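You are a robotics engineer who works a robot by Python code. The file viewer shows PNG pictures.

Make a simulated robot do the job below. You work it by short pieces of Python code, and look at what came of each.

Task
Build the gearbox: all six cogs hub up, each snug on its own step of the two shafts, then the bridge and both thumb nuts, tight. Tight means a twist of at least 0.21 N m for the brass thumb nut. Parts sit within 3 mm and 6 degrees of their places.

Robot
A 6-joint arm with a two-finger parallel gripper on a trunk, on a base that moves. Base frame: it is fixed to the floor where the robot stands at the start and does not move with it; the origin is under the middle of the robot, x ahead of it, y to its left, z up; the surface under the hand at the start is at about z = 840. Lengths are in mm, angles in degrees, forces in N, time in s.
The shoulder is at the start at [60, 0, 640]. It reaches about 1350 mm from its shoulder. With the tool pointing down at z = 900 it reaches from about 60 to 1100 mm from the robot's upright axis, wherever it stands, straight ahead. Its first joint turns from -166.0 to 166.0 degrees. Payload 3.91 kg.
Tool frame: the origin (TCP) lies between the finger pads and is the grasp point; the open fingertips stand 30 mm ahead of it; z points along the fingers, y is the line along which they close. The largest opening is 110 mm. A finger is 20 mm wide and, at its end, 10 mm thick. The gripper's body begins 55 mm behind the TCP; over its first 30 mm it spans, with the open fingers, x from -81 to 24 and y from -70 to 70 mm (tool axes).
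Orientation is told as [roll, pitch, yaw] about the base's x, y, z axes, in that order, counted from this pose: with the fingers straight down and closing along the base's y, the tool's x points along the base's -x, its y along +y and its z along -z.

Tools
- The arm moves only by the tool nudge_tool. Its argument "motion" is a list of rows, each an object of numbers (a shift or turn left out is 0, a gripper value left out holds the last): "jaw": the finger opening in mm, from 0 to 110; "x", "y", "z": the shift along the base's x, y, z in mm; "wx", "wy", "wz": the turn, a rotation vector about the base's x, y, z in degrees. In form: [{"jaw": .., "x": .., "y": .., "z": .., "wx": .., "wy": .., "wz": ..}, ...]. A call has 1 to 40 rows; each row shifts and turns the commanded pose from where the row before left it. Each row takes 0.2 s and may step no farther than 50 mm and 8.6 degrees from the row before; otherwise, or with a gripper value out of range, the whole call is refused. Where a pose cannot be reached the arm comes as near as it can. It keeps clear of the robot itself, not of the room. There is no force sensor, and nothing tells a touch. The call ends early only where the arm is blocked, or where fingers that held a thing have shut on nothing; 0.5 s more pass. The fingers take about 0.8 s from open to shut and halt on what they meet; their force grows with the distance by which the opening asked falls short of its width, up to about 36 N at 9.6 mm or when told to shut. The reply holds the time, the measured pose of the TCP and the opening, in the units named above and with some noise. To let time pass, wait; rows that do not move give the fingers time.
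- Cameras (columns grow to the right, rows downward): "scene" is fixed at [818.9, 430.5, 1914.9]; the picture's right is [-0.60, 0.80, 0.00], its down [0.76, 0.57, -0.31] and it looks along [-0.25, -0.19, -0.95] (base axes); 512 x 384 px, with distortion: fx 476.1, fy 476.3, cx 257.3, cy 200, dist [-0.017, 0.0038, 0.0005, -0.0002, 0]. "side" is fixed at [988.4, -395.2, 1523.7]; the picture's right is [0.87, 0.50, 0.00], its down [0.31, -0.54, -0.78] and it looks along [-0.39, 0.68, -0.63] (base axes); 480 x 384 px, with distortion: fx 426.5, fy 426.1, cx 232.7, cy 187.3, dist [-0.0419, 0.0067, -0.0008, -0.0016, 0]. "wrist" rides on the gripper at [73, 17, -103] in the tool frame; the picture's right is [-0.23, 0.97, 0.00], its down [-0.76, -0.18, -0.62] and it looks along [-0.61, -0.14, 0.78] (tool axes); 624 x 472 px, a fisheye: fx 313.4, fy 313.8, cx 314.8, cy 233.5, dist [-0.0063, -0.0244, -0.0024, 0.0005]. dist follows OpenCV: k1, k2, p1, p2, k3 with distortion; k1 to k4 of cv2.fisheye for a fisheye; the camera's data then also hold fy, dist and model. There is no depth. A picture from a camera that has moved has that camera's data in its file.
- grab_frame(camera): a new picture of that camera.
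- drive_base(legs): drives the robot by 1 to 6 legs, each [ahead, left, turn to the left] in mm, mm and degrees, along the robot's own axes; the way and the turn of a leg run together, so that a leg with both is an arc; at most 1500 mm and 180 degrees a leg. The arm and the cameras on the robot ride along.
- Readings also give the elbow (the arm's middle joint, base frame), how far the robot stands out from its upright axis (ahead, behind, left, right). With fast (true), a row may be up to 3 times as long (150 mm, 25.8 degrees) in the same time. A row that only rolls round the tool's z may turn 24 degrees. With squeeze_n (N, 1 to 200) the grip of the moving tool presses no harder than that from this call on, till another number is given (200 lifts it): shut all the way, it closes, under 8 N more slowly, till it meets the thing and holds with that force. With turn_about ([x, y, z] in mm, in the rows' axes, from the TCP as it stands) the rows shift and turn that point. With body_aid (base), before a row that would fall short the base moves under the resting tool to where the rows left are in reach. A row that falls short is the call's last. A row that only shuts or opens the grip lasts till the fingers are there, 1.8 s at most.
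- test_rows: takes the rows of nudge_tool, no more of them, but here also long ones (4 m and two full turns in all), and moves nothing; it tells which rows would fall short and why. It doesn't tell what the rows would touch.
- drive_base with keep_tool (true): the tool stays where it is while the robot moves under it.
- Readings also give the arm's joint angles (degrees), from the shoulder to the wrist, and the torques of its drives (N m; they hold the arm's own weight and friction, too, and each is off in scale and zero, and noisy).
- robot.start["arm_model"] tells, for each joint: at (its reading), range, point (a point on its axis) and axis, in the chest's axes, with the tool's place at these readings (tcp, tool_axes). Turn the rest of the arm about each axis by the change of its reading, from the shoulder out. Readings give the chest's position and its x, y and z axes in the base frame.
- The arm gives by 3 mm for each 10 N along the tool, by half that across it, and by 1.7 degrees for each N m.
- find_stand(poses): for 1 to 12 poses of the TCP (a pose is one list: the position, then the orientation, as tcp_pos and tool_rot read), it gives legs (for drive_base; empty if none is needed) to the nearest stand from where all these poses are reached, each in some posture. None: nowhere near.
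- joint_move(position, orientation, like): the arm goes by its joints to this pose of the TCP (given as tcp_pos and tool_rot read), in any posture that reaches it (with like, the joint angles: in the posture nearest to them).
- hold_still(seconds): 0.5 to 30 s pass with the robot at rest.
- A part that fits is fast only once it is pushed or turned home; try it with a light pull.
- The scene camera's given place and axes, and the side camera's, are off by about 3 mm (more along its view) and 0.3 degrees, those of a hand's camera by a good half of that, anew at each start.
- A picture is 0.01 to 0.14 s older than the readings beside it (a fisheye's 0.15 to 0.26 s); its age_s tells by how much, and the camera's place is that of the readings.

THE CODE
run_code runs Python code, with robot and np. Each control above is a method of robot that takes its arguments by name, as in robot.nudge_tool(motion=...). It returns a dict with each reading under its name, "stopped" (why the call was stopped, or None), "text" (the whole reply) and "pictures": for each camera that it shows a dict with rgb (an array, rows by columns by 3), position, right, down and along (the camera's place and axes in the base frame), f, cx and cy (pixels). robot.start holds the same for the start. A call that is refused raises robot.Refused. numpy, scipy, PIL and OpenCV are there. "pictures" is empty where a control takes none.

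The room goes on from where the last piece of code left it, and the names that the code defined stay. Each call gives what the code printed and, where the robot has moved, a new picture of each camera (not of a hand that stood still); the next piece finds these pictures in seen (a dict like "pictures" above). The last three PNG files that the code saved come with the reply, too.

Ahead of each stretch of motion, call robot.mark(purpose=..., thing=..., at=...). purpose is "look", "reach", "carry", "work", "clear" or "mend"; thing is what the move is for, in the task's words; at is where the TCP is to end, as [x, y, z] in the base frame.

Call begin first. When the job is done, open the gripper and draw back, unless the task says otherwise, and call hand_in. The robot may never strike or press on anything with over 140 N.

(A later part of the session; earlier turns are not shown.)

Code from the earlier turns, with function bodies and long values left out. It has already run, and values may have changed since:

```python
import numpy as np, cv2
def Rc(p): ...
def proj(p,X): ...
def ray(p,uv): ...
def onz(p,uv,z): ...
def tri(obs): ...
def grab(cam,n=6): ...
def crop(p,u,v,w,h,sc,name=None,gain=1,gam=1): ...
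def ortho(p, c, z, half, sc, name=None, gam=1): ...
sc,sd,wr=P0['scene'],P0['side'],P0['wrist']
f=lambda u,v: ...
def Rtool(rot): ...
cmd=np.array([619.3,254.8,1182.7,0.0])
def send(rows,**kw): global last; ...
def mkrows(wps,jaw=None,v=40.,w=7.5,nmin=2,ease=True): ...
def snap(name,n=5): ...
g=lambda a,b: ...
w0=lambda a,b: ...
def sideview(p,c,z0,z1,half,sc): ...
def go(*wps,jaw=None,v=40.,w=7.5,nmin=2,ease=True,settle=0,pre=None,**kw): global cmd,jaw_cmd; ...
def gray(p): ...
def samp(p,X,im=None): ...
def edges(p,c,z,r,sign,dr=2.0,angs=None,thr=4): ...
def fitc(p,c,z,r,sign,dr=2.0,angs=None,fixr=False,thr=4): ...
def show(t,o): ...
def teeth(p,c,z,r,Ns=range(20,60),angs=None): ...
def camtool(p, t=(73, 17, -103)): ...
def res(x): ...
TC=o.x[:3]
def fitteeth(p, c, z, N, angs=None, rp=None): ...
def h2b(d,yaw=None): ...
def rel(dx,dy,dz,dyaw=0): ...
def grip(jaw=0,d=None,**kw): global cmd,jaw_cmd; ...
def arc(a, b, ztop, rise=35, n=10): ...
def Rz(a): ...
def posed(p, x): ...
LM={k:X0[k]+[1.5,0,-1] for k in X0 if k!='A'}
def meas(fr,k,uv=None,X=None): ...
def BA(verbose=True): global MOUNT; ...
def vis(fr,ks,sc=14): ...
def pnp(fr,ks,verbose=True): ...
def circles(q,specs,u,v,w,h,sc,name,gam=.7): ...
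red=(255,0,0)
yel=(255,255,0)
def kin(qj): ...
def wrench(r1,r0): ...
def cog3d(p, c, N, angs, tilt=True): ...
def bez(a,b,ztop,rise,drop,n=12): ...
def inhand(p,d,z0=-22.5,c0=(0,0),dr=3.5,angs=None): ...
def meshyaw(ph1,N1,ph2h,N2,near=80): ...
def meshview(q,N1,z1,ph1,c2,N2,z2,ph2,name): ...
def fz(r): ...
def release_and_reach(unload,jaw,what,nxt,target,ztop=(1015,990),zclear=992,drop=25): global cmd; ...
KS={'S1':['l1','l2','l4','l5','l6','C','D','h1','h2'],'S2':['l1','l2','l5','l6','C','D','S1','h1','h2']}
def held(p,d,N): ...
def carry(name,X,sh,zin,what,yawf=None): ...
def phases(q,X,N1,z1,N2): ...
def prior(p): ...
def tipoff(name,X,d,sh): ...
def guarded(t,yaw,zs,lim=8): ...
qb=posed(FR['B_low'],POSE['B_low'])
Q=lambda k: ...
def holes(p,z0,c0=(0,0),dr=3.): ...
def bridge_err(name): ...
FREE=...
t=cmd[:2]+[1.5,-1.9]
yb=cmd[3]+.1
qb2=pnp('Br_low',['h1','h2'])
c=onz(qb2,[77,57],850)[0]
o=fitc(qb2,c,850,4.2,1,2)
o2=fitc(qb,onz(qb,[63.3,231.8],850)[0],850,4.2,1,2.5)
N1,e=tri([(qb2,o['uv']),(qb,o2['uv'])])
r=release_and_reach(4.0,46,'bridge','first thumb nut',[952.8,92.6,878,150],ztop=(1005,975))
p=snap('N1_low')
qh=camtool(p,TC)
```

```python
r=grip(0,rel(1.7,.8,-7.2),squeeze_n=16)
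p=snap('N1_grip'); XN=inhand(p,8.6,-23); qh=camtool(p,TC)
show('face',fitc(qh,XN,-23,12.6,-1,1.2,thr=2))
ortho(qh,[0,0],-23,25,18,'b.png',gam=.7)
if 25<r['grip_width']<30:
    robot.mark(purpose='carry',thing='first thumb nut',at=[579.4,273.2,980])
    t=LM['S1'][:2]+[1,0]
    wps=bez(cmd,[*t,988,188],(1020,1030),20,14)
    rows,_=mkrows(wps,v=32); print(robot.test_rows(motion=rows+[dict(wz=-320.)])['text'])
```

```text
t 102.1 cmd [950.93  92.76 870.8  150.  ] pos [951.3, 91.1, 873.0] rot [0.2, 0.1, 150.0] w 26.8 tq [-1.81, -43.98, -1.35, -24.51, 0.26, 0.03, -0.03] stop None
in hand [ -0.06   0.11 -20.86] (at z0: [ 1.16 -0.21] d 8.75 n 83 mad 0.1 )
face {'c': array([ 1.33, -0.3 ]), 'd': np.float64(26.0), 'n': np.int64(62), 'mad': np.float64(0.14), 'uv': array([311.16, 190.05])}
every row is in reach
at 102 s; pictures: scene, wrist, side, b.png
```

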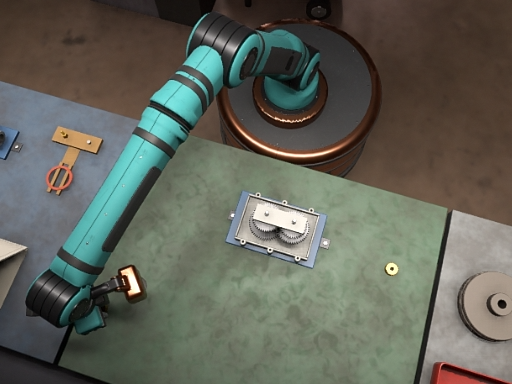

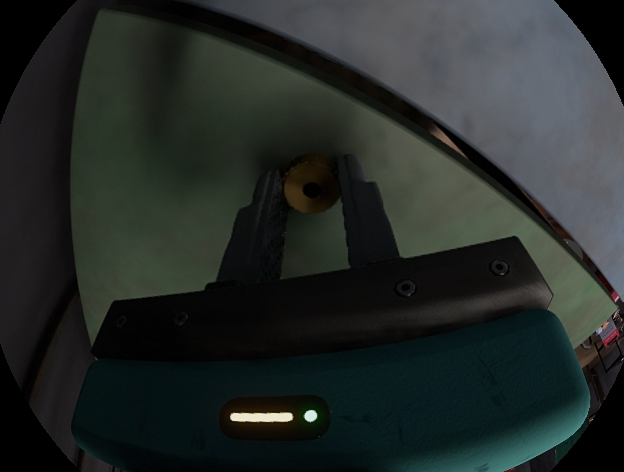

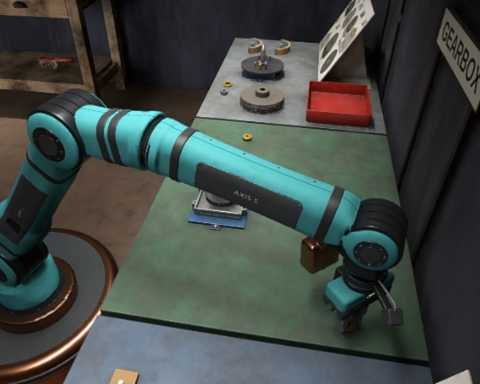

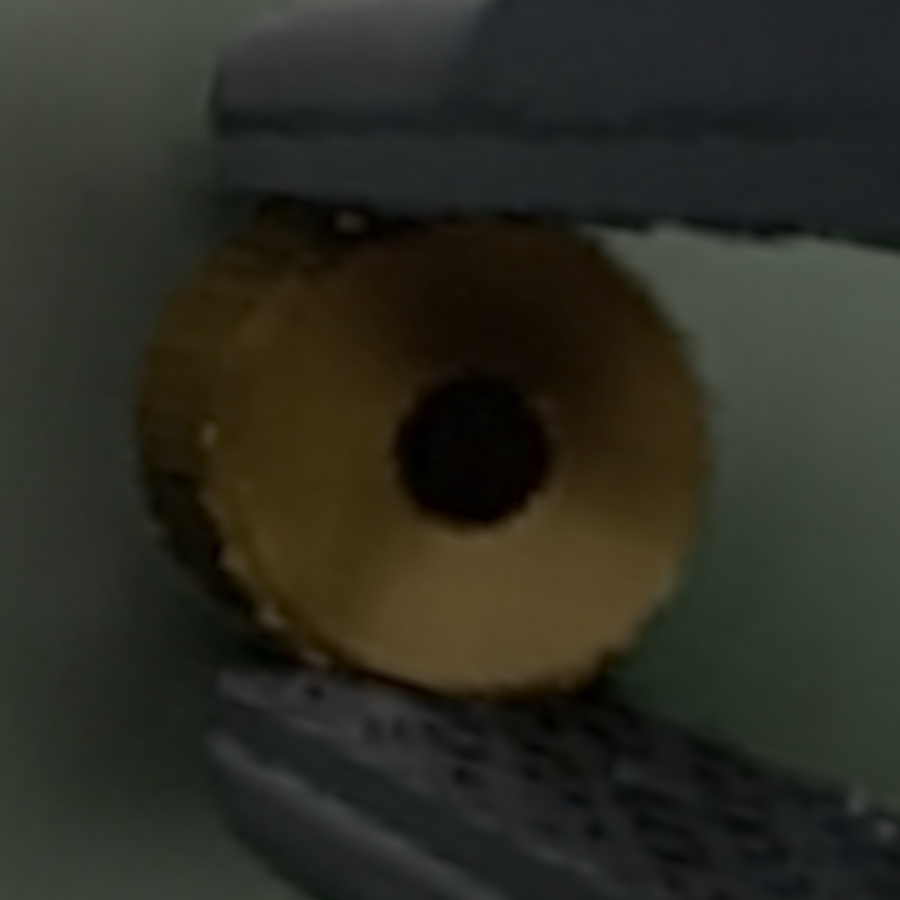

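```python
XN=np.array([.15,.05,-21.2])
KS['N']=['l1','l2','l3','l4','l5','l6']
def nutlook(name,sh,pic=True):
    other='S2' if sh=='S1' else 'S1'
    p=snap(name); q=pnp(name,KS['N']+[other]); qh=camtool(p,TC); W=q['H']+q['R']@XN; e=LM[sh]-W
    try:
        b=fitc(qh,XN,XN[2],4.3,1,1.2,thr=2); print('hole in hand',b['c'].round(2),round(b['d'],2),b['n'],end=' ')
    except Exception: pass
    print('nut top',W.round(2),'stud-hole',e.round(2))
    if pic: circles(q,[(LM[sh],LM[sh][2],3,red),(W,W[2],4.3,yel)],311,165,200,160,6,'a.png')
    return p,q,e
FREE=go(*bez(cmd,[*t,985,188],(1020,1030),20,14),v=32,settle=3); print(FREE['text'])
p,q,e=nutlook('N1_over','S1')
```

```text
t 106.2 cmd [580.44 273.15 985.   188.  ] pos [578.3, 271.9, 985.4] rot [-0.1, 0.1, -172.0] w 26.8 tq [-0.31, -18.42, -1.41, -26.66, 0.32, -0.09, -0.09] stop None
time: 106.2
tcp_pos: [578.3, 271.9, 985.4]
tool_rot: [-0.1, 0.1, -172.0]
grip_width: 26.8
joint angles: [-27.7, -1.1, 0.0, 100.2, -0.1, 80.7, -160.3]
joint torques: [-0.31, -18.42, -1.41, -26.66, 0.32, -0.09, -0.09]
elbow: [90.7, 15.9, 1234.0]
joints allow a turn about the tool's z of: [330.0, -10.0]
robot x, y, heading: [-0.2, -0.2, 0.0]
stands out: [680.0, 305.0, 333.0, 305.0]
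chest position: [61.6, 1.3, 638.8]
chest axes: [[1.0, 0.0, -0.0026], [0.0, 1.0, -0.0009], [0.0026, 0.0009, 1.0]]
N1_over hand [580.54 273.26 985.11  -0.17  -0.07  -0.02] -cmd [0.1  0.11 0.11] {'l1': 0.1, 'l2': 0.15, 'l3': 0.13, 'l4': 0.17, 'S2': 0.05}
hole in hand [0.01 0.1 ] 8.72 85 nut top [580.42 273.13 963.91] stud-hole [ -0.98   0.02 -12.98]
at 106 s; pictures: scene, wrist, side, a.png
```

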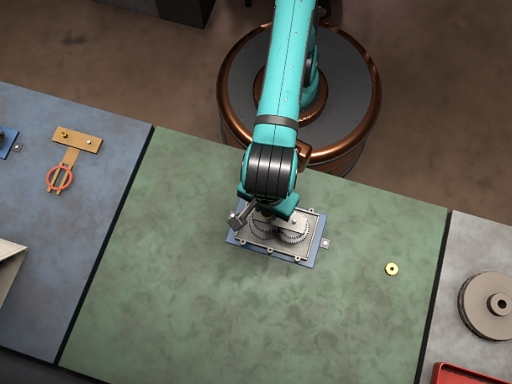

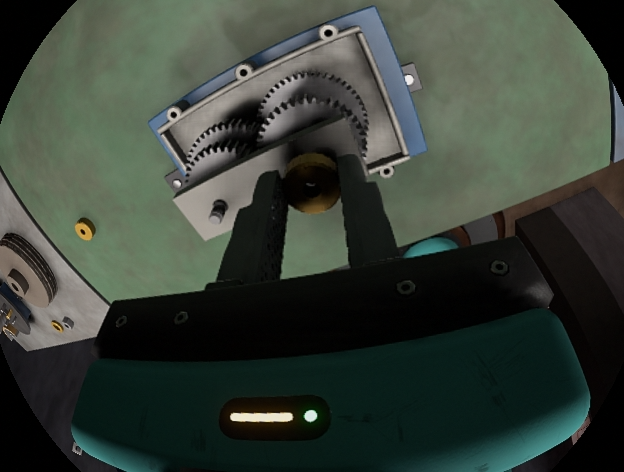

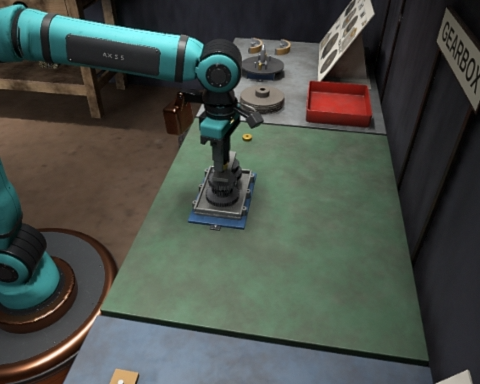

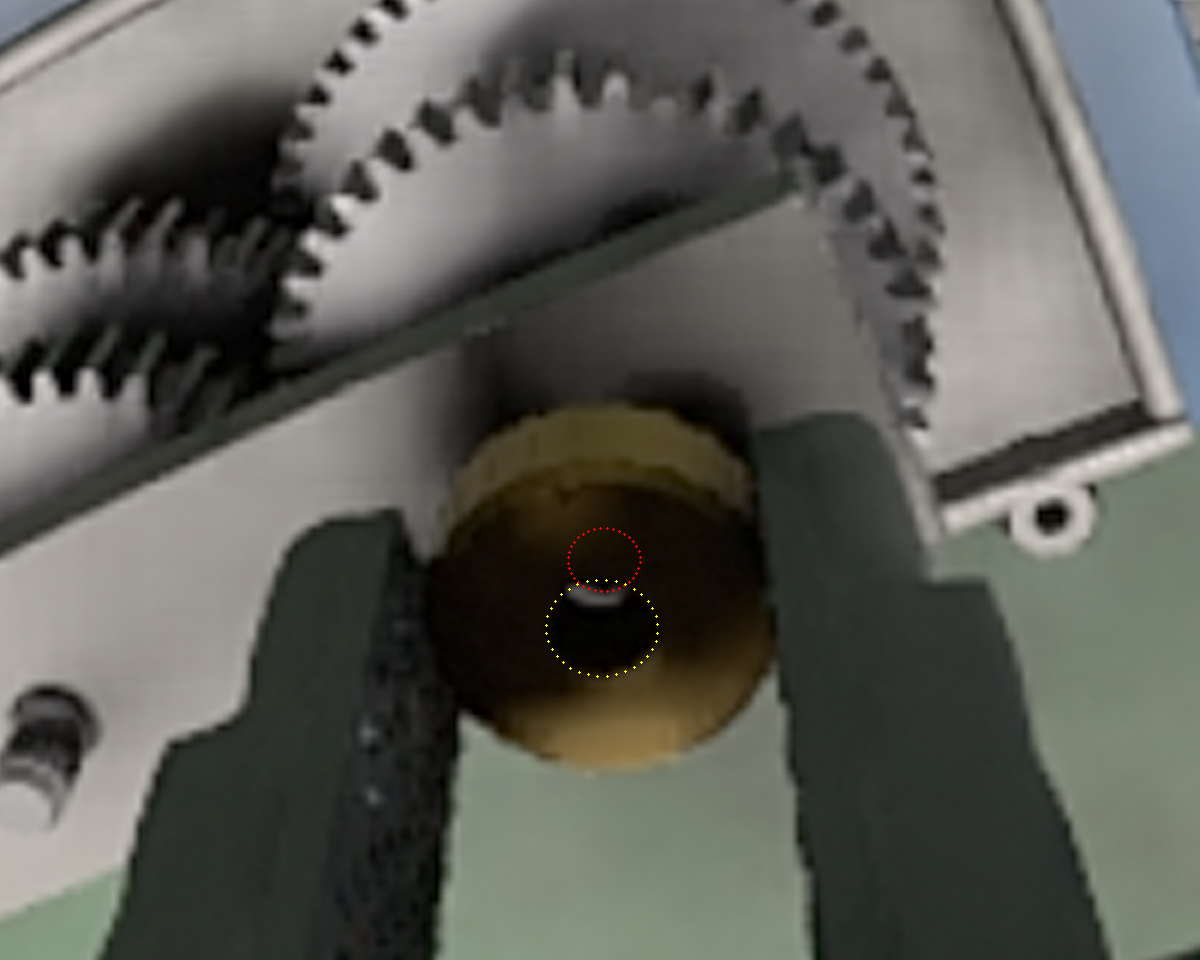

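```python
t=cmd[:2]+[-.9,0]
r=go([*t,984,188],[*t,978.5,188],v=2.5,ease=False,settle=2); print(wrench(r,FREE)[3])
if fz(r)<3.5:
    r=go([*t,975.5,188],v=3,nmin=1,ease=False,settle=2); print(wrench(r,FREE)[3])
p,q,e=nutlook('N1_on','S1')
```

```text
t 107.4 cmd [579.54 273.15 978.5  188.  ] pos [578.8, 270.9, 978.9] rot [-0.1, 0.0, -172.0] w 26.8 tq [-0.32, -17.94, -1.61, -26.51, 0.24, -0.15, -0.08] stop None
[-0.4  0.1  0.5]
t 108.3 cmd [579.54 273.15 975.5  188.  ] pos [579.1, 271.2, 978.4] rot [-0.1, 0.2, -172.0] w 26.7 tq [-0.16, -16.63, -1.54, -21.04, 0.16, 0.44, -0.03] stop None
[1.8 1.6 7.2]
N1_on hand [580.23 273.19 977.71  -0.07  -0.02  -0.01] -cmd [0.69 0.04 2.21] {'l1': 0.17, 'l2': 0.02, 'l3': 0.08, 'l4': 0.14, 'S2': 0.1}
hole in hand [-0.1   0.11] 8.46 90 nut top [580.1  273.1  956.51] stud-hole [-0.66  0.05 -5.58]
at 108 s; pictures: scene, wrist, side, a.png
```

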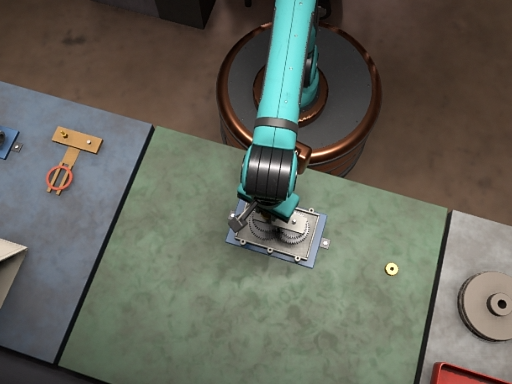

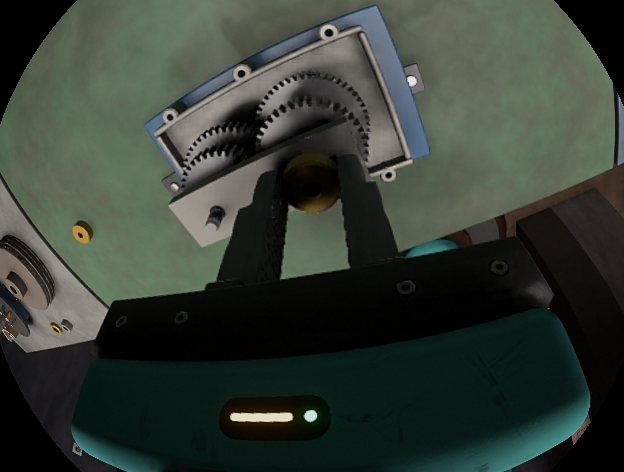

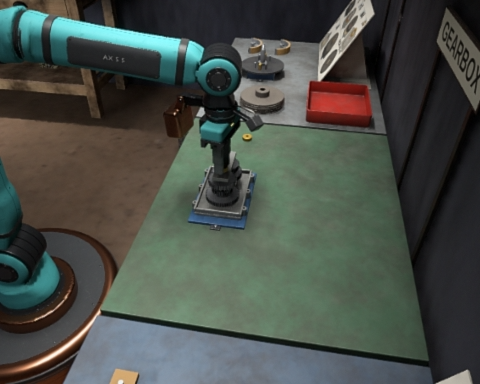

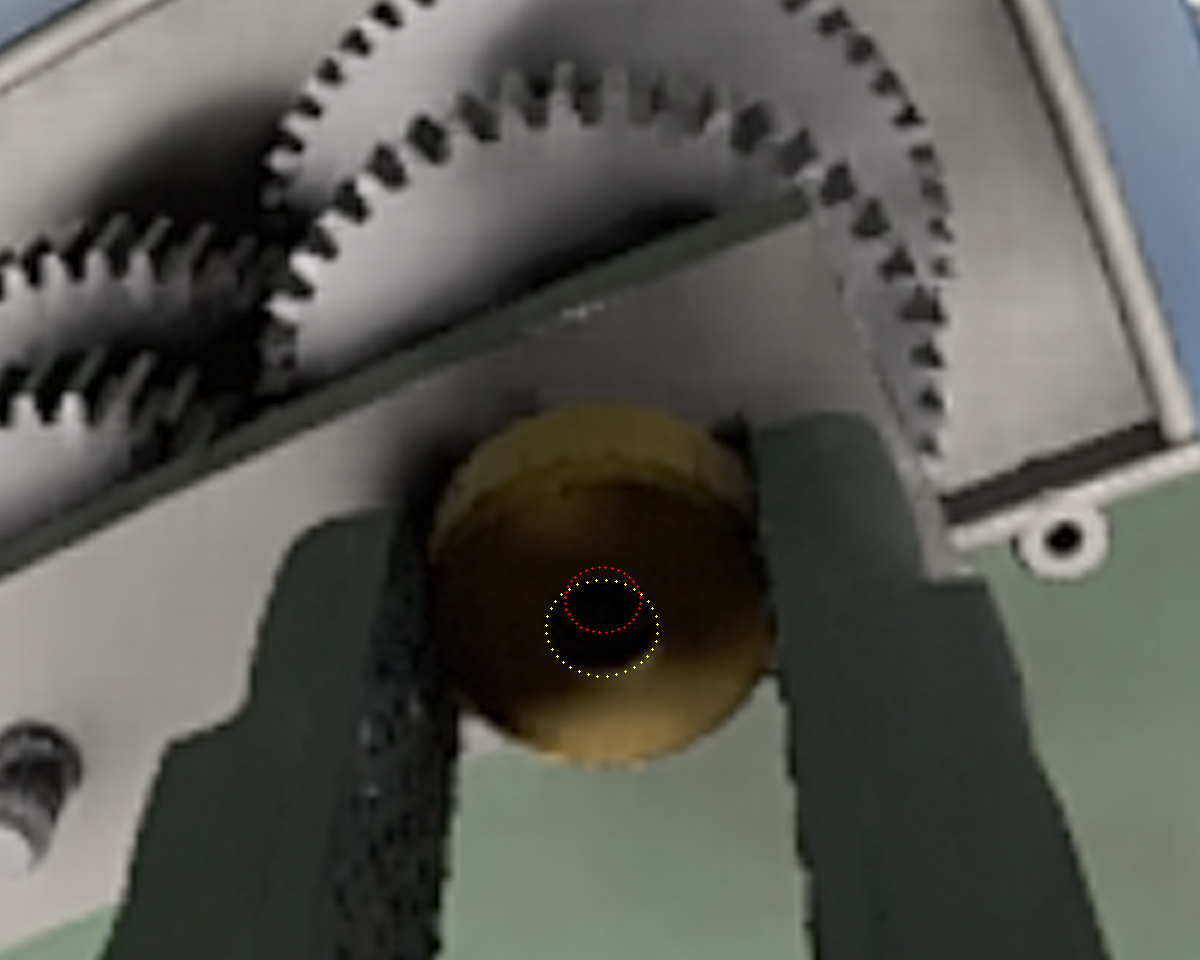

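```python
def spin(dyaw,dz=0,dxy=(0,0),jaw=None,step=22.,pre=None,post=None,settle=1,**kw):
    # pure roll rows, with the feed spread over a few slower rows between them
    global cmd
    d=np.array([*dxy,dz],float); nf=int(np.ceil(np.linalg.norm(d)/.9)) if np.any(d) else 0
    nf=min(nf,int(abs(dyaw)//8)); sg=np.sign(dyaw)
    rest=abs(dyaw)-8*nf; n=int(np.ceil(rest/step))
    items=[((i+.5)/n,dict(wz=float(sg*rest/n))) for i in range(n)]+[((i+.5)/nf,dict(wz=float(sg*8),x=float(d[0]/nf),y=float(d[1]/nf),z=float(d[2]/nf))) for i in range(nf)]
    rows=(pre or [])+[r_ for _,r_ in sorted(items,key=lambda a:a[0])]+(post or [])+[dict(x=0.)]*settle
    old=cmd.copy(); cmd=cmd+np.array([sum(r_.get(k,0) for r_ in rows) for k in('x','y','z','wz')])
    try: r=send(rows,**kw)
    except robot.Refused: cmd=old; raise
    print('   F',wrench(r,FREE)[3],'twist',round(r['joint torques'][6]+.065,2))
    return r
robot.mark(purpose='work',thing='first thumb nut',at=[579.4,273.2,969])
r=spin(-108,step=18,settle=2)
p,q,e=nutlook('N1_t1','S1')
```

```text
t 110.1 cmd [579.54 273.15 975.5   80.  ] pos [579.8, 271.8, 977.0] rot [0.2, 0.1, 80.1] w 26.7 tq [-1.16, -17.11, -1.77, -24.61, 0.21, -0.62, -0.09] stop None
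   F [-1.9 -0.8  3.4] twist -0.02
N1_t1 hand [579.24 272.56 977.38   0.05   0.23   2.04] -cmd [-0.3  -0.6   1.88] {'l1': 0.05, 'l3': 0.3, 'l4': 0.05, 'l5': 0.03, 'l6': 0.1}
hole in hand [-0.17  0.12] 8.52 89 nut top [579.12 272.73 956.18] stud-hole [ 0.32  0.42 -5.26]
at 110 s; pictures: scene, wrist, side, a.png
```

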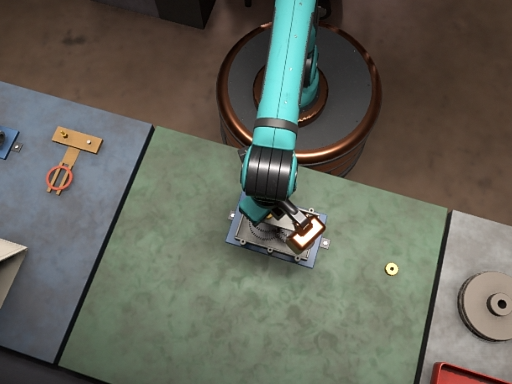

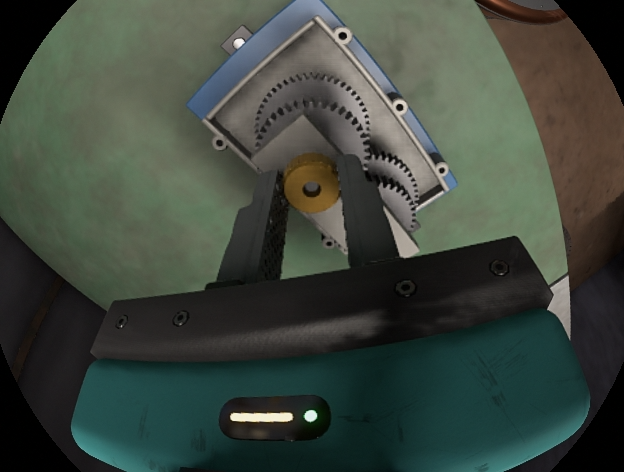

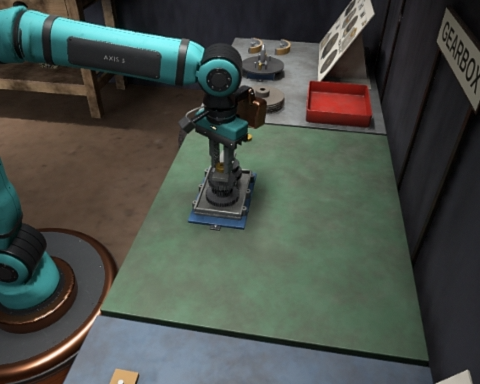

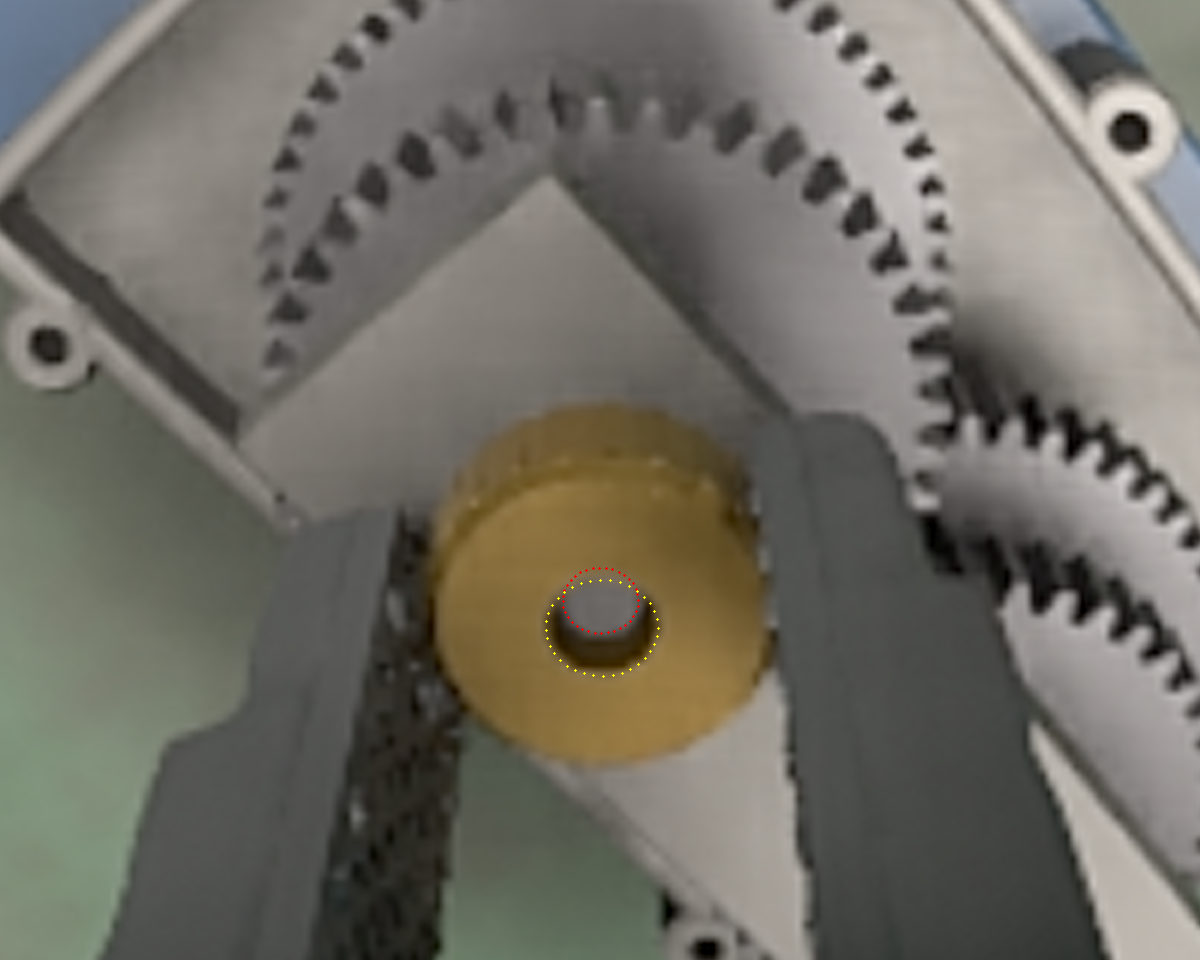

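```python
r=spin(-216,dz=-1.8,settle=3); print(r['text'].split('\n')[7])
p,q,e=nutlook('N1_t2','S1')
```

```text
t 113.1 cmd [ 579.54  273.15  973.7  -136.  ] pos [578.4, 273.2, 977.1] rot [0.2, 0.1, -135.9] w 26.7 tq [-0.52, -15.68, -1.58, -22.74, 0.14, -0.23, -0.02] stop None
   F [-0.7  0.3  6.2] twist 0.04
joints allow a turn about the tool's z of: [0.0, -330.0]
N1_t2 hand [579.87 273.65 976.44  -0.16  -0.19   0.09] -cmd [0.34 0.5  2.74] {'l1': 0.06, 'l2': 0.12, 'l3': 0.09, 'S2': 0.04}
hole in hand [-0.56  0.24] 9.22 80 nut top [579.87 273.45 955.24] stud-hole [-0.43 -0.3  -4.32]
at 113 s; pictures: scene, wrist, side, a.png
```

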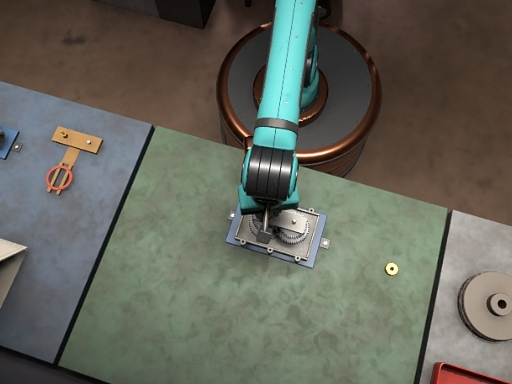

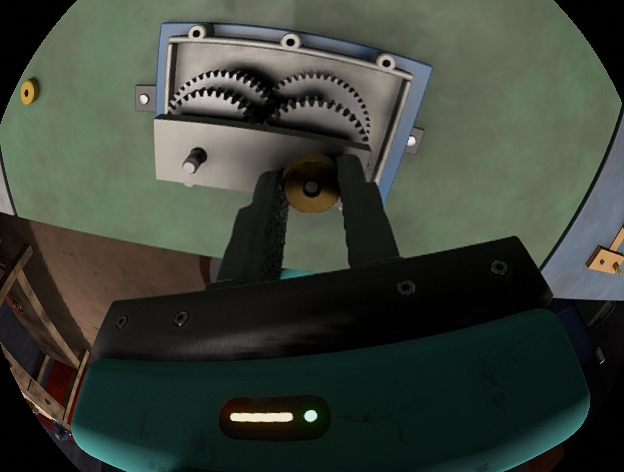

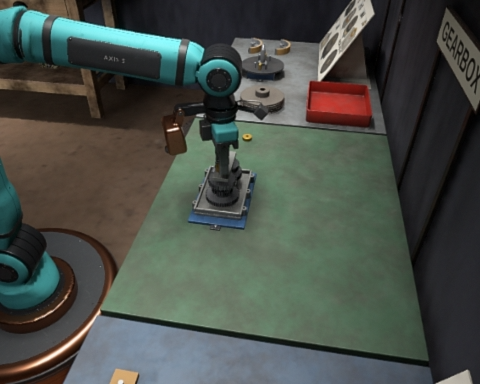

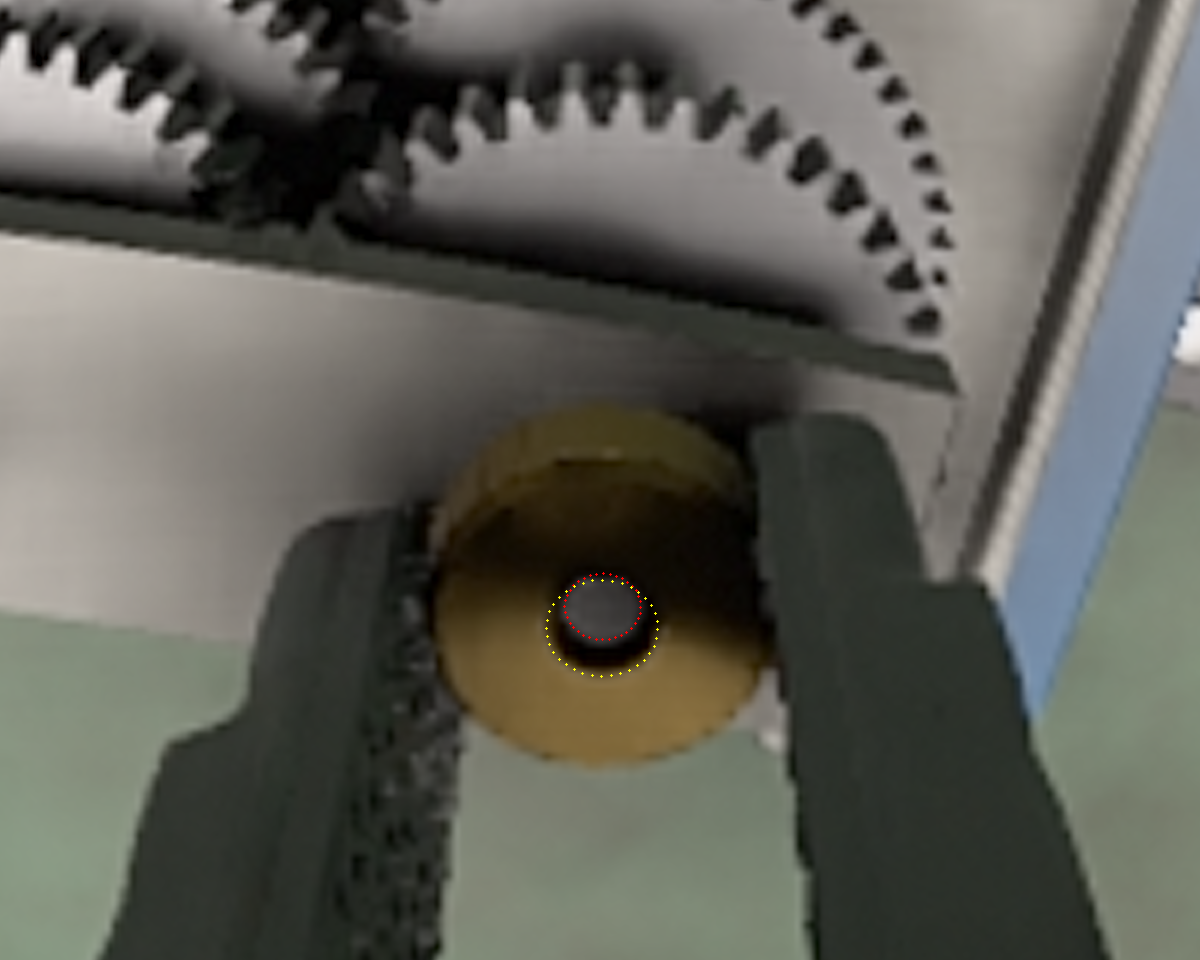

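```python
r=spin(326,pre=[dict(z=2.2),dict(jaw=35.),dict(z=2.8)],step=23.5,settle=3)
p,q,e=nutlook('N1_o1','S1',False)
b=fitc(q,LM['S1'],955.2,12.8,-1,1.5,thr=2); show('face',b)
crop(p,311,175,140,120,7,'b.png',gam=.6)
r=spin(-326,dz=-1.6,pre=[dict(jaw=0.)],step=23.9,settle=3)
p,q,e=nutlook('N1_t3','S1')
```

```text
t 117.7 cmd [579.54 273.15 978.7  190.  ] pos [577.5, 272.7, 979.8] rot [0.0, -0.1, -169.7] w 34.4 tq [-1.41, -17.87, -1.4, -26.33, 0.26, -0.14, -0.06] stop None
   F [-0.2 -0.1  0.8] twist 0.01
N1_o1 hand [578.31 273.68 978.92  -0.24  -0.02   0.11] -cmd [-1.22  0.53  0.22] {'l1': 0.1, 'l2': 0.15, 'l3': 0.19, 'l4': 0.07, 'S2': 0.02}
hole in hand [0.13 0.63] 9.56 42 nut top [578.18 273.52 957.72] stud-hole [ 1.25 -0.37 -6.79]
face {'c': array([578.85, 273.2 ]), 'd': np.float64(25.23), 'n': np.int64(51), 'mad': np.float64(0.15), 'uv': array([311.9 , 185.77])}
t 122.1 cmd [ 579.54  273.15  977.1  -136.  ] pos [578.0, 272.2, 977.3] rot [0.0, -0.2, -136.2] w 26.9 tq [-1.4, -16.72, -1.52, -27.8, 0.34, -0.98, -0.03] stop None
   F [-3.2 -2.   0.3] twist 0.04
N1_t3 hand [579.13 273.06 976.92  -0.23  -0.04   0.05] -cmd [-0.41 -0.09 -0.18] {'l1': 0.04, 'l2': 0.13, 'l3': 0.28, 'S2': 0.11}
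hole in hand [-0.72 -0.06] 5.92 66 nut top [579.07 272.84 955.72] stud-hole [ 0.37  0.32 -4.79]
at 122 s; pictures: scene, wrist, side, b.png, a.png
```

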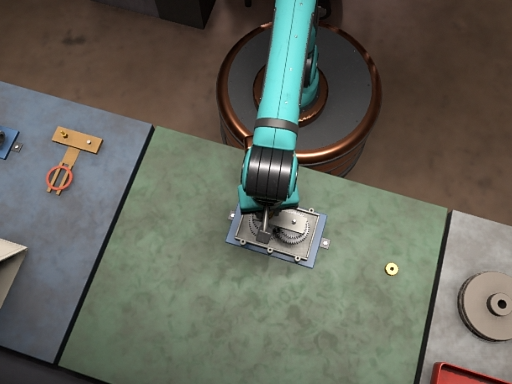

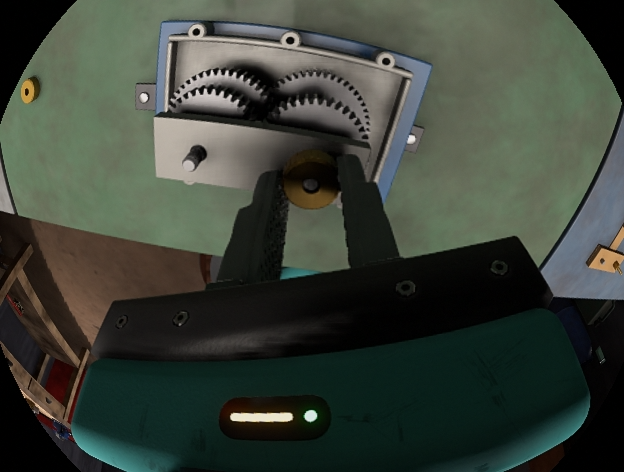

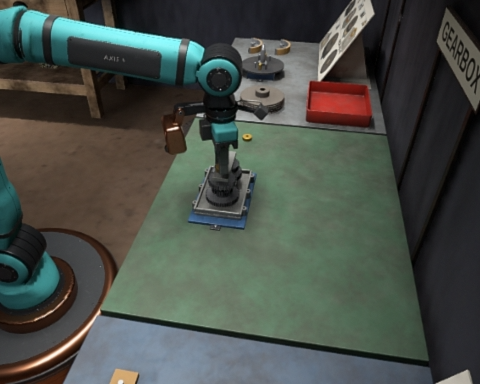

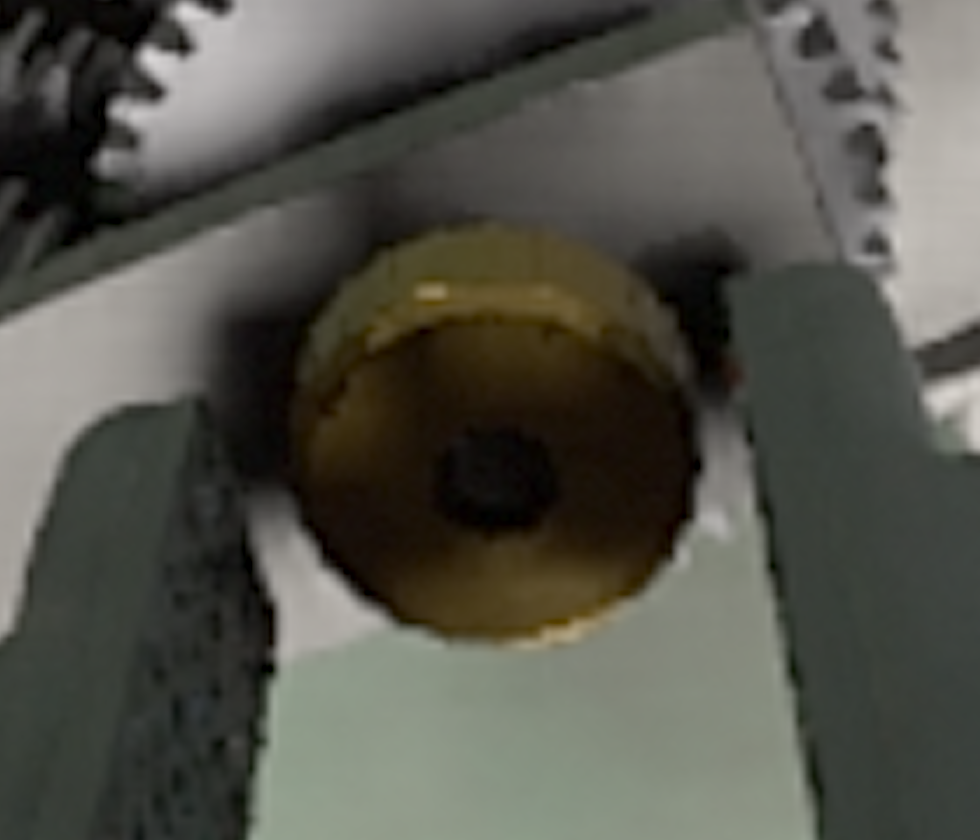

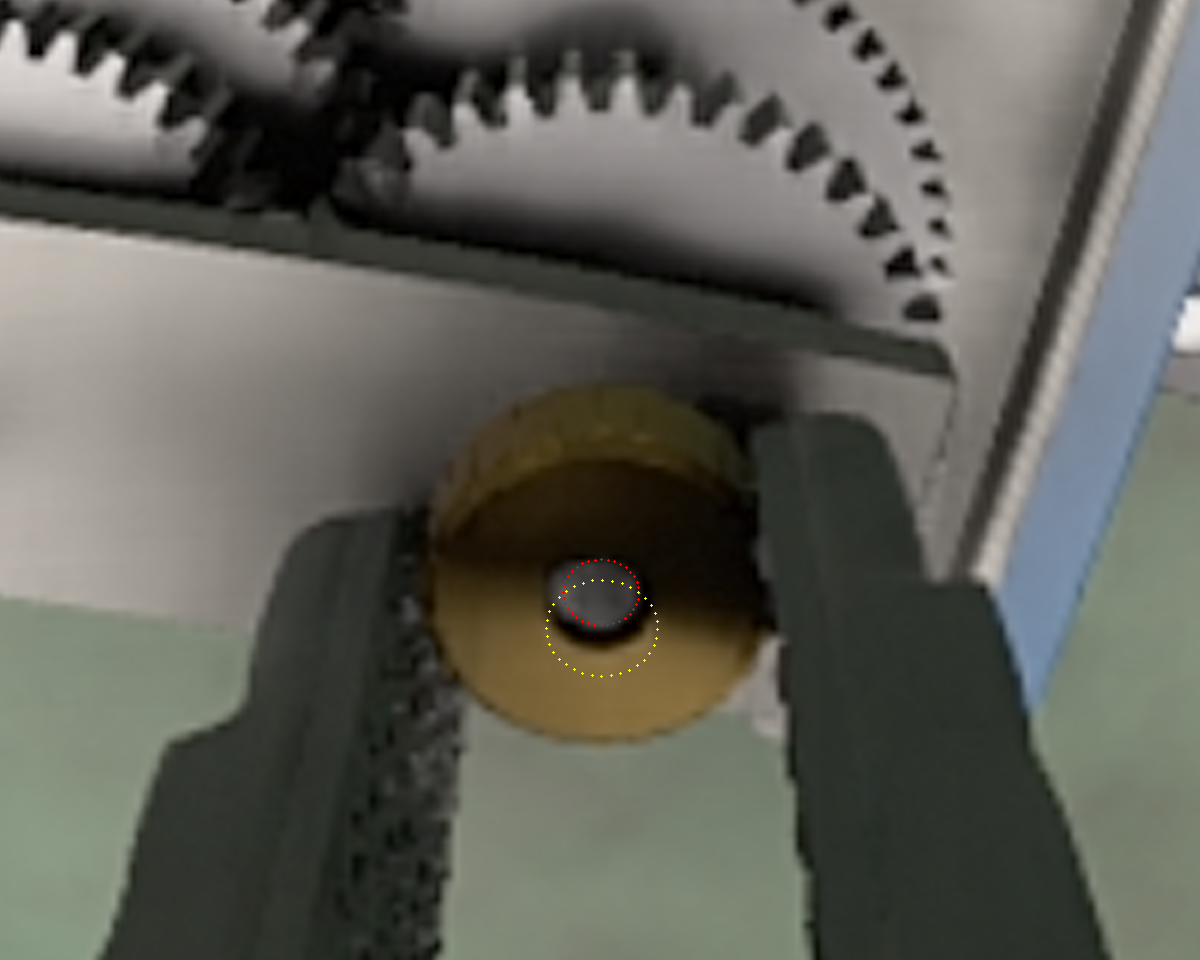

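```python
def nutz(name,sh,z0):
    q=dict(Q(name)); S=LM[sh]; d=(S-q['position'])[:2]; a0=np.degrees(np.arctan2(d[1],d[0])); L=np.linalg.norm(d); z=z0
    for it in range(2):
        o=fitc(q,S,z,12.8,0,2.0 if it==0 else 1.,np.arange(a0-70,a0+70,2.),fixr=True,thr=2)
        off=(o['c']-S[:2])@d/L; h=q['position'][2]-z; z=q['position'][2]-h*L/(L+off)
    print(name,'nut top z',round(z,2),'side',(o['c']-S[:2]).round(2),o['n'],round(o['mad'],2)); return z
for k,z in(('N1_on',956.5),('N1_t1',956),('N1_t2',955),('N1_o1',955),('N1_t3',953.5)): nutz(k,'S1',z)
# nut height from the picture taken beside the bridge
qq=Q('Br_low'); c=fitc(qq,N1,848.6,4.3,1,2)['c']; a0=np.degrees(np.arctan2(*(qq['position'][:2]-c)[::-1]))
for z in(837,839,841): print(z,(fitc(qq,c,z,14,1,2,np.arange(a0-50,a0+50,2.),fixr=True,thr=2)['c']-c).round(2))
```

```text
N1_on nut top z 955.61 side [-0.23 -0.45] 68 0.17
N1_t1 nut top z 955.39 side [-0.5   0.32] 70 0.21
N1_t2 nut top z 955.13 side [ 0.14 -0.21] 70 0.1
N1_o1 nut top z 954.84 side [0.01 0.53] 70 0.12
N1_t3 nut top z 953.72 side [ 0.12 -0.1 ] 70 0.14
837 [ 0.04 -0.04]
839 [-1.21  0.62]
841 [0.35 2.22]
at 122 s; pictures: none, as the robot has not moved
```

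```python
def cycle(name,sh,z0,ang=326,feed=None,dxy=(0,0),**kw):
    spin(ang,dxy=dxy,pre=[dict(jaw=35.)],step=23.5,settle=0)
    r=spin(-ang,dz=-1.37*ang/326 if feed is None else feed,pre=[dict(jaw=0.)],step=23.9,settle=3,**kw)
    p,q,e=nutlook(name,sh); return r,nutz(name,sh,z0)
zn=953.7
for i in(4,5):
    r,zn=cycle('N1_t%d'%i,'S1',zn-1.3)
    if abs(r['joint torques'][6]+.065)>.15: break
```

```text
t 125.9 cmd [579.54 273.15 977.1  190.  ] pos [578.2, 272.7, 976.9] rot [0.0, -0.3, -169.6] w 34.5 tq [-1.26, -18.62, -1.29, -26.65, 0.23, -0.05, -0.03] stop None
   F [ 0.1  0.2 -0.1] twist 0.04
t 130.3 cmd [ 579.54  273.15  975.73 -136.  ] pos [578.9, 271.6, 976.4] rot [0.3, -0.2, -135.7] w 26.9 tq [-0.8, -17.13, -1.37, -26.61, 0.02, -0.36, -0.05] stop None
   F [-1.5  0.3  1. ] twist 0.01
N1_t4 hand [579.2  273.06 975.97  -0.28  -0.05   0.12] -cmd [-0.33 -0.09  0.24] {'l1': 0.07, 'l2': 0.09, 'l3': 0.28, 'S2': 0.11}
hole in hand [-2.13  0.37] 8.42 90 nut top [579.15 272.82 954.77] stud-hole [ 0.29  0.33 -3.85]
N1_t4 nut top z 952.67 side [ 0.14 -0.15] 70 0.11
t 134.1 cmd [579.54 273.15 975.73 190.  ] pos [579.5, 273.8, 975.2] rot [-0.1, -0.3, -169.7] w 34.9 tq [-1.35, -18.15, -1.25, -26.51, 0.19, -0.02, -0.03] stop None
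   F [0.1 0.3 0.3] twist 0.04
t 138.7 cmd [ 579.54  273.15  974.36 -136.  ] pos [579.4, 271.6, 975.0] rot [0.2, -0.2, -136.0] w 26.8 tq [-1.12, -17.49, -1.59, -26.34, 0.26, -0.3, -0.05] stop None
   F [-0.8 -0.4  1.1] twist 0.01
N1_t5 hand [579.41 273.25 975.19  -0.3   -0.08   0.12] -cmd [-0.13  0.09  0.83] {'l1': 0.07, 'l2': 0.07, 'l3': 0.23, 'S2': 0.09}
hole in hand [-1.81  0.35] 8.35 89 nut top [579.37 273.   953.99] stud-hole [ 0.07  0.16 -3.07]
N1_t5 nut top z 951.62 side [ 0.17 -0.22] 70 0.15
at 139 s; pictures: scene, wrist, side, a.png
```

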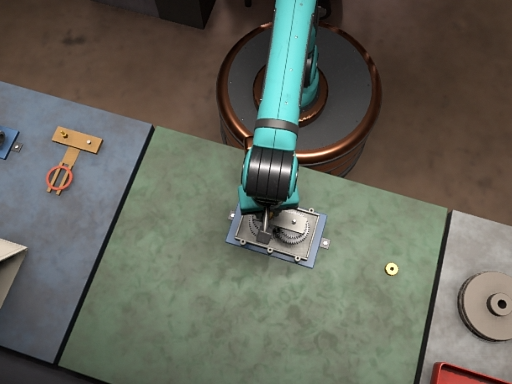

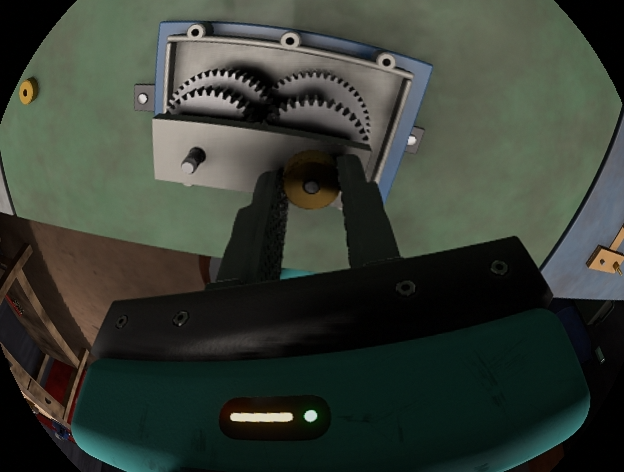

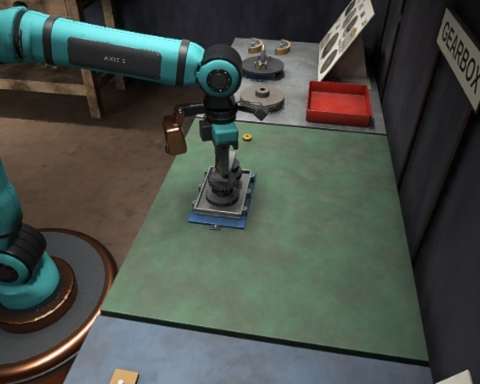

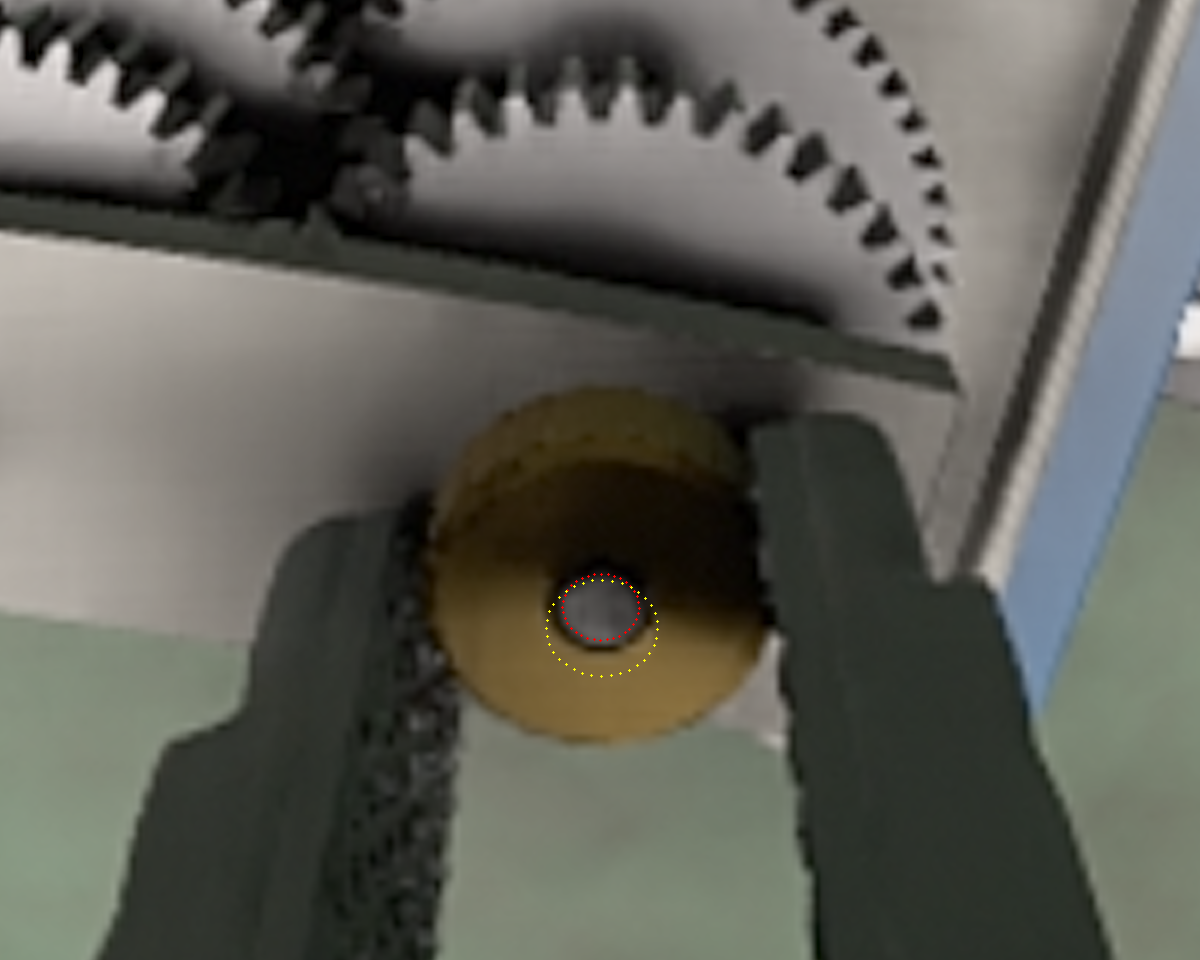

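```python
tw=lambda r:r['joint torques'][6]+.055
def cycle2(name,sh,z0,parts,ang=326):
    spin(ang,pre=[dict(jaw=35.)],step=23.5,settle=0); hit=False
    for j in range(parts):
        r=spin(-326/parts,dz=-1.15/parts,pre=[dict(jaw=0.)] if j==0 else None,step=23.9,settle=1 if j<parts-1 else 3)
        if abs(tw(r))>.13: hit=True;break
    p,q,e=nutlook(name,sh); return r,nutz(name,sh,z0),hit
for i,parts in((6,1),(7,3),(8,3)):
    r,zn,hit=cycle2('N1_t%d'%i,'S1',zn-1.0,parts)
    if hit: break
```

```text
t 142.5 cmd [579.54 273.15 974.36 190.  ] pos [579.4, 271.4, 975.2] rot [-0.2, -0.1, -169.5] w 34.8 tq [-1.23, -18.09, -1.4, -26.62, 0.19, -0.01, -0.03] stop None
   F [0.1 0.4 0.2] twist 0.04
t 147.1 cmd [ 579.54  273.15  973.21 -136.  ] pos [577.0, 271.9, 974.9] rot [0.2, -0.1, -135.9] w 27.1 tq [-0.19, -17.69, -1.36, -25.78, 0.26, -0.32, 0.02] stop None
   F [-0.9 -0.2  1.6] twist 0.09
N1_t6 hand [578.68 272.81 973.67  -0.31  -0.11   0.01] -cmd [-0.86 -0.34  0.46] {'l1': 0.03, 'l2': 0.1, 'l3': 0.19, 'S2': 0.07}
hole in hand [-1.87  0.17] 8.28 68 nut top [578.65 272.55 952.47] stud-hole [ 0.79  0.6  -1.55]
N1_t6 nut top z 951.28 side [ 0.11 -0.02] 70 0.16
t 150.9 cmd [579.54 273.15 973.21 190.  ] pos [578.1, 271.9, 972.5] rot [-0.1, -0.1, -169.6] w 35.2 tq [-1.44, -18.61, -1.39, -25.46, 0.19, -0.11, -0.05] stop None
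   F [-0.1  0.2  1.2] twist 0.01
t 153.3 cmd [579.54 273.15 972.83  81.33] pos [578.2, 271.9, 972.0] rot [0.0, 0.0, 81.7] w 27.0 tq [-0.67, -19.18, -1.27, -24.59, 0.57, 0.2, 0.04] stop None
   F [ 1.7 -0.3  1.6] twist 0.11
t 155.2 cmd [579.54 273.15 972.44 -27.33] pos [578.4, 272.4, 972.4] rot [-0.1, -0.1, -27.1] w 27.1 tq [-0.67, -17.82, -1.36, -26.37, 0.24, -0.38, 0.0] stop None
   F [-1.1 -0.4  0.9] twist 0.07
t 157.0 cmd [ 579.54  273.15  972.06 -136.  ] pos [578.1, 272.0, 972.3] rot [0.2, -0.3, -135.5] w 27.2 tq [-1.14, -18.73, -1.72, -27.86, 0.45, -0.46, 0.06] stop None
   F [-1.  -1.3 -1.4] twist 0.12
N1_t7 hand [579.09 273.08 971.95  -0.26  -0.09   0.46] -cmd [-0.45 -0.07 -0.11] {'l1': 0.06, 'l2': 0.15, 'l3': 0.44, 'S2': 0.07}
hole in hand [-0.66  0.1 ] 8.72 76 nut top [579.05 272.85 950.76] stud-hole [0.39 0.31 0.17]
N1_t7 nut top z 950.98 side [ 0.13 -0.06] 70 0.16
t 160.9 cmd [579.54 273.15 972.06 190.  ] pos [578.2, 272.5, 972.8] rot [-0.2, 0.0, -169.6] w 35.0 tq [-1.42, -18.15, -1.36, -26.51, 0.17, -0.01, -0.05] stop None
   F [0.1 0.4 0.3] twist 0.01
t 163.5 cmd [579.54 273.15 971.68  81.33] pos [578.4, 270.5, 971.7] rot [0.0, 0.1, 81.8] w 26.7 tq [-0.74, -17.56, -1.55, -26.0, 0.73, -0.22, 0.03] stop None
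   F [ 0.3 -1.7  1.4] twist 0.1
t 165.3 cmd [579.54 273.15 971.29 -27.33] pos [577.7, 272.9, 971.3] rot [-0.1, 0.0, -26.9] w 27.0 tq [-0.97, -18.89, -1.34, -27.34, 0.09, -0.2, 0.0] stop None
   F [-0.7  0.4 -1. ] twist 0.07
t 167.1 cmd [ 579.54  273.15  970.91 -136.  ] pos [578.2, 272.8, 970.6] rot [0.2, -0.1, -135.3] w 26.9 tq [-1.76, -18.23, -1.36, -25.57, 0.6, 0.17, 0.03] stop None
   F [ 1.6 -0.7  1.2] twist 0.1
N1_t8 hand [579.7  273.67 970.51  -0.26  -0.11   0.67] -cmd [ 0.17  0.52 -0.4 ] {'l1': 0.08, 'l2': 0.06, 'l3': 0.3, 'S2': 0.06}
hole in hand [ 1.07 -0.18] 8.83 89 nut top [579.68 273.44 949.31] stud-hole [-0.24 -0.28  1.61]
N1_t8 nut top z 951.04 side [0.14 0.04] 70 0.23
at 167 s; pictures: scene, wrist, side, a.png
```

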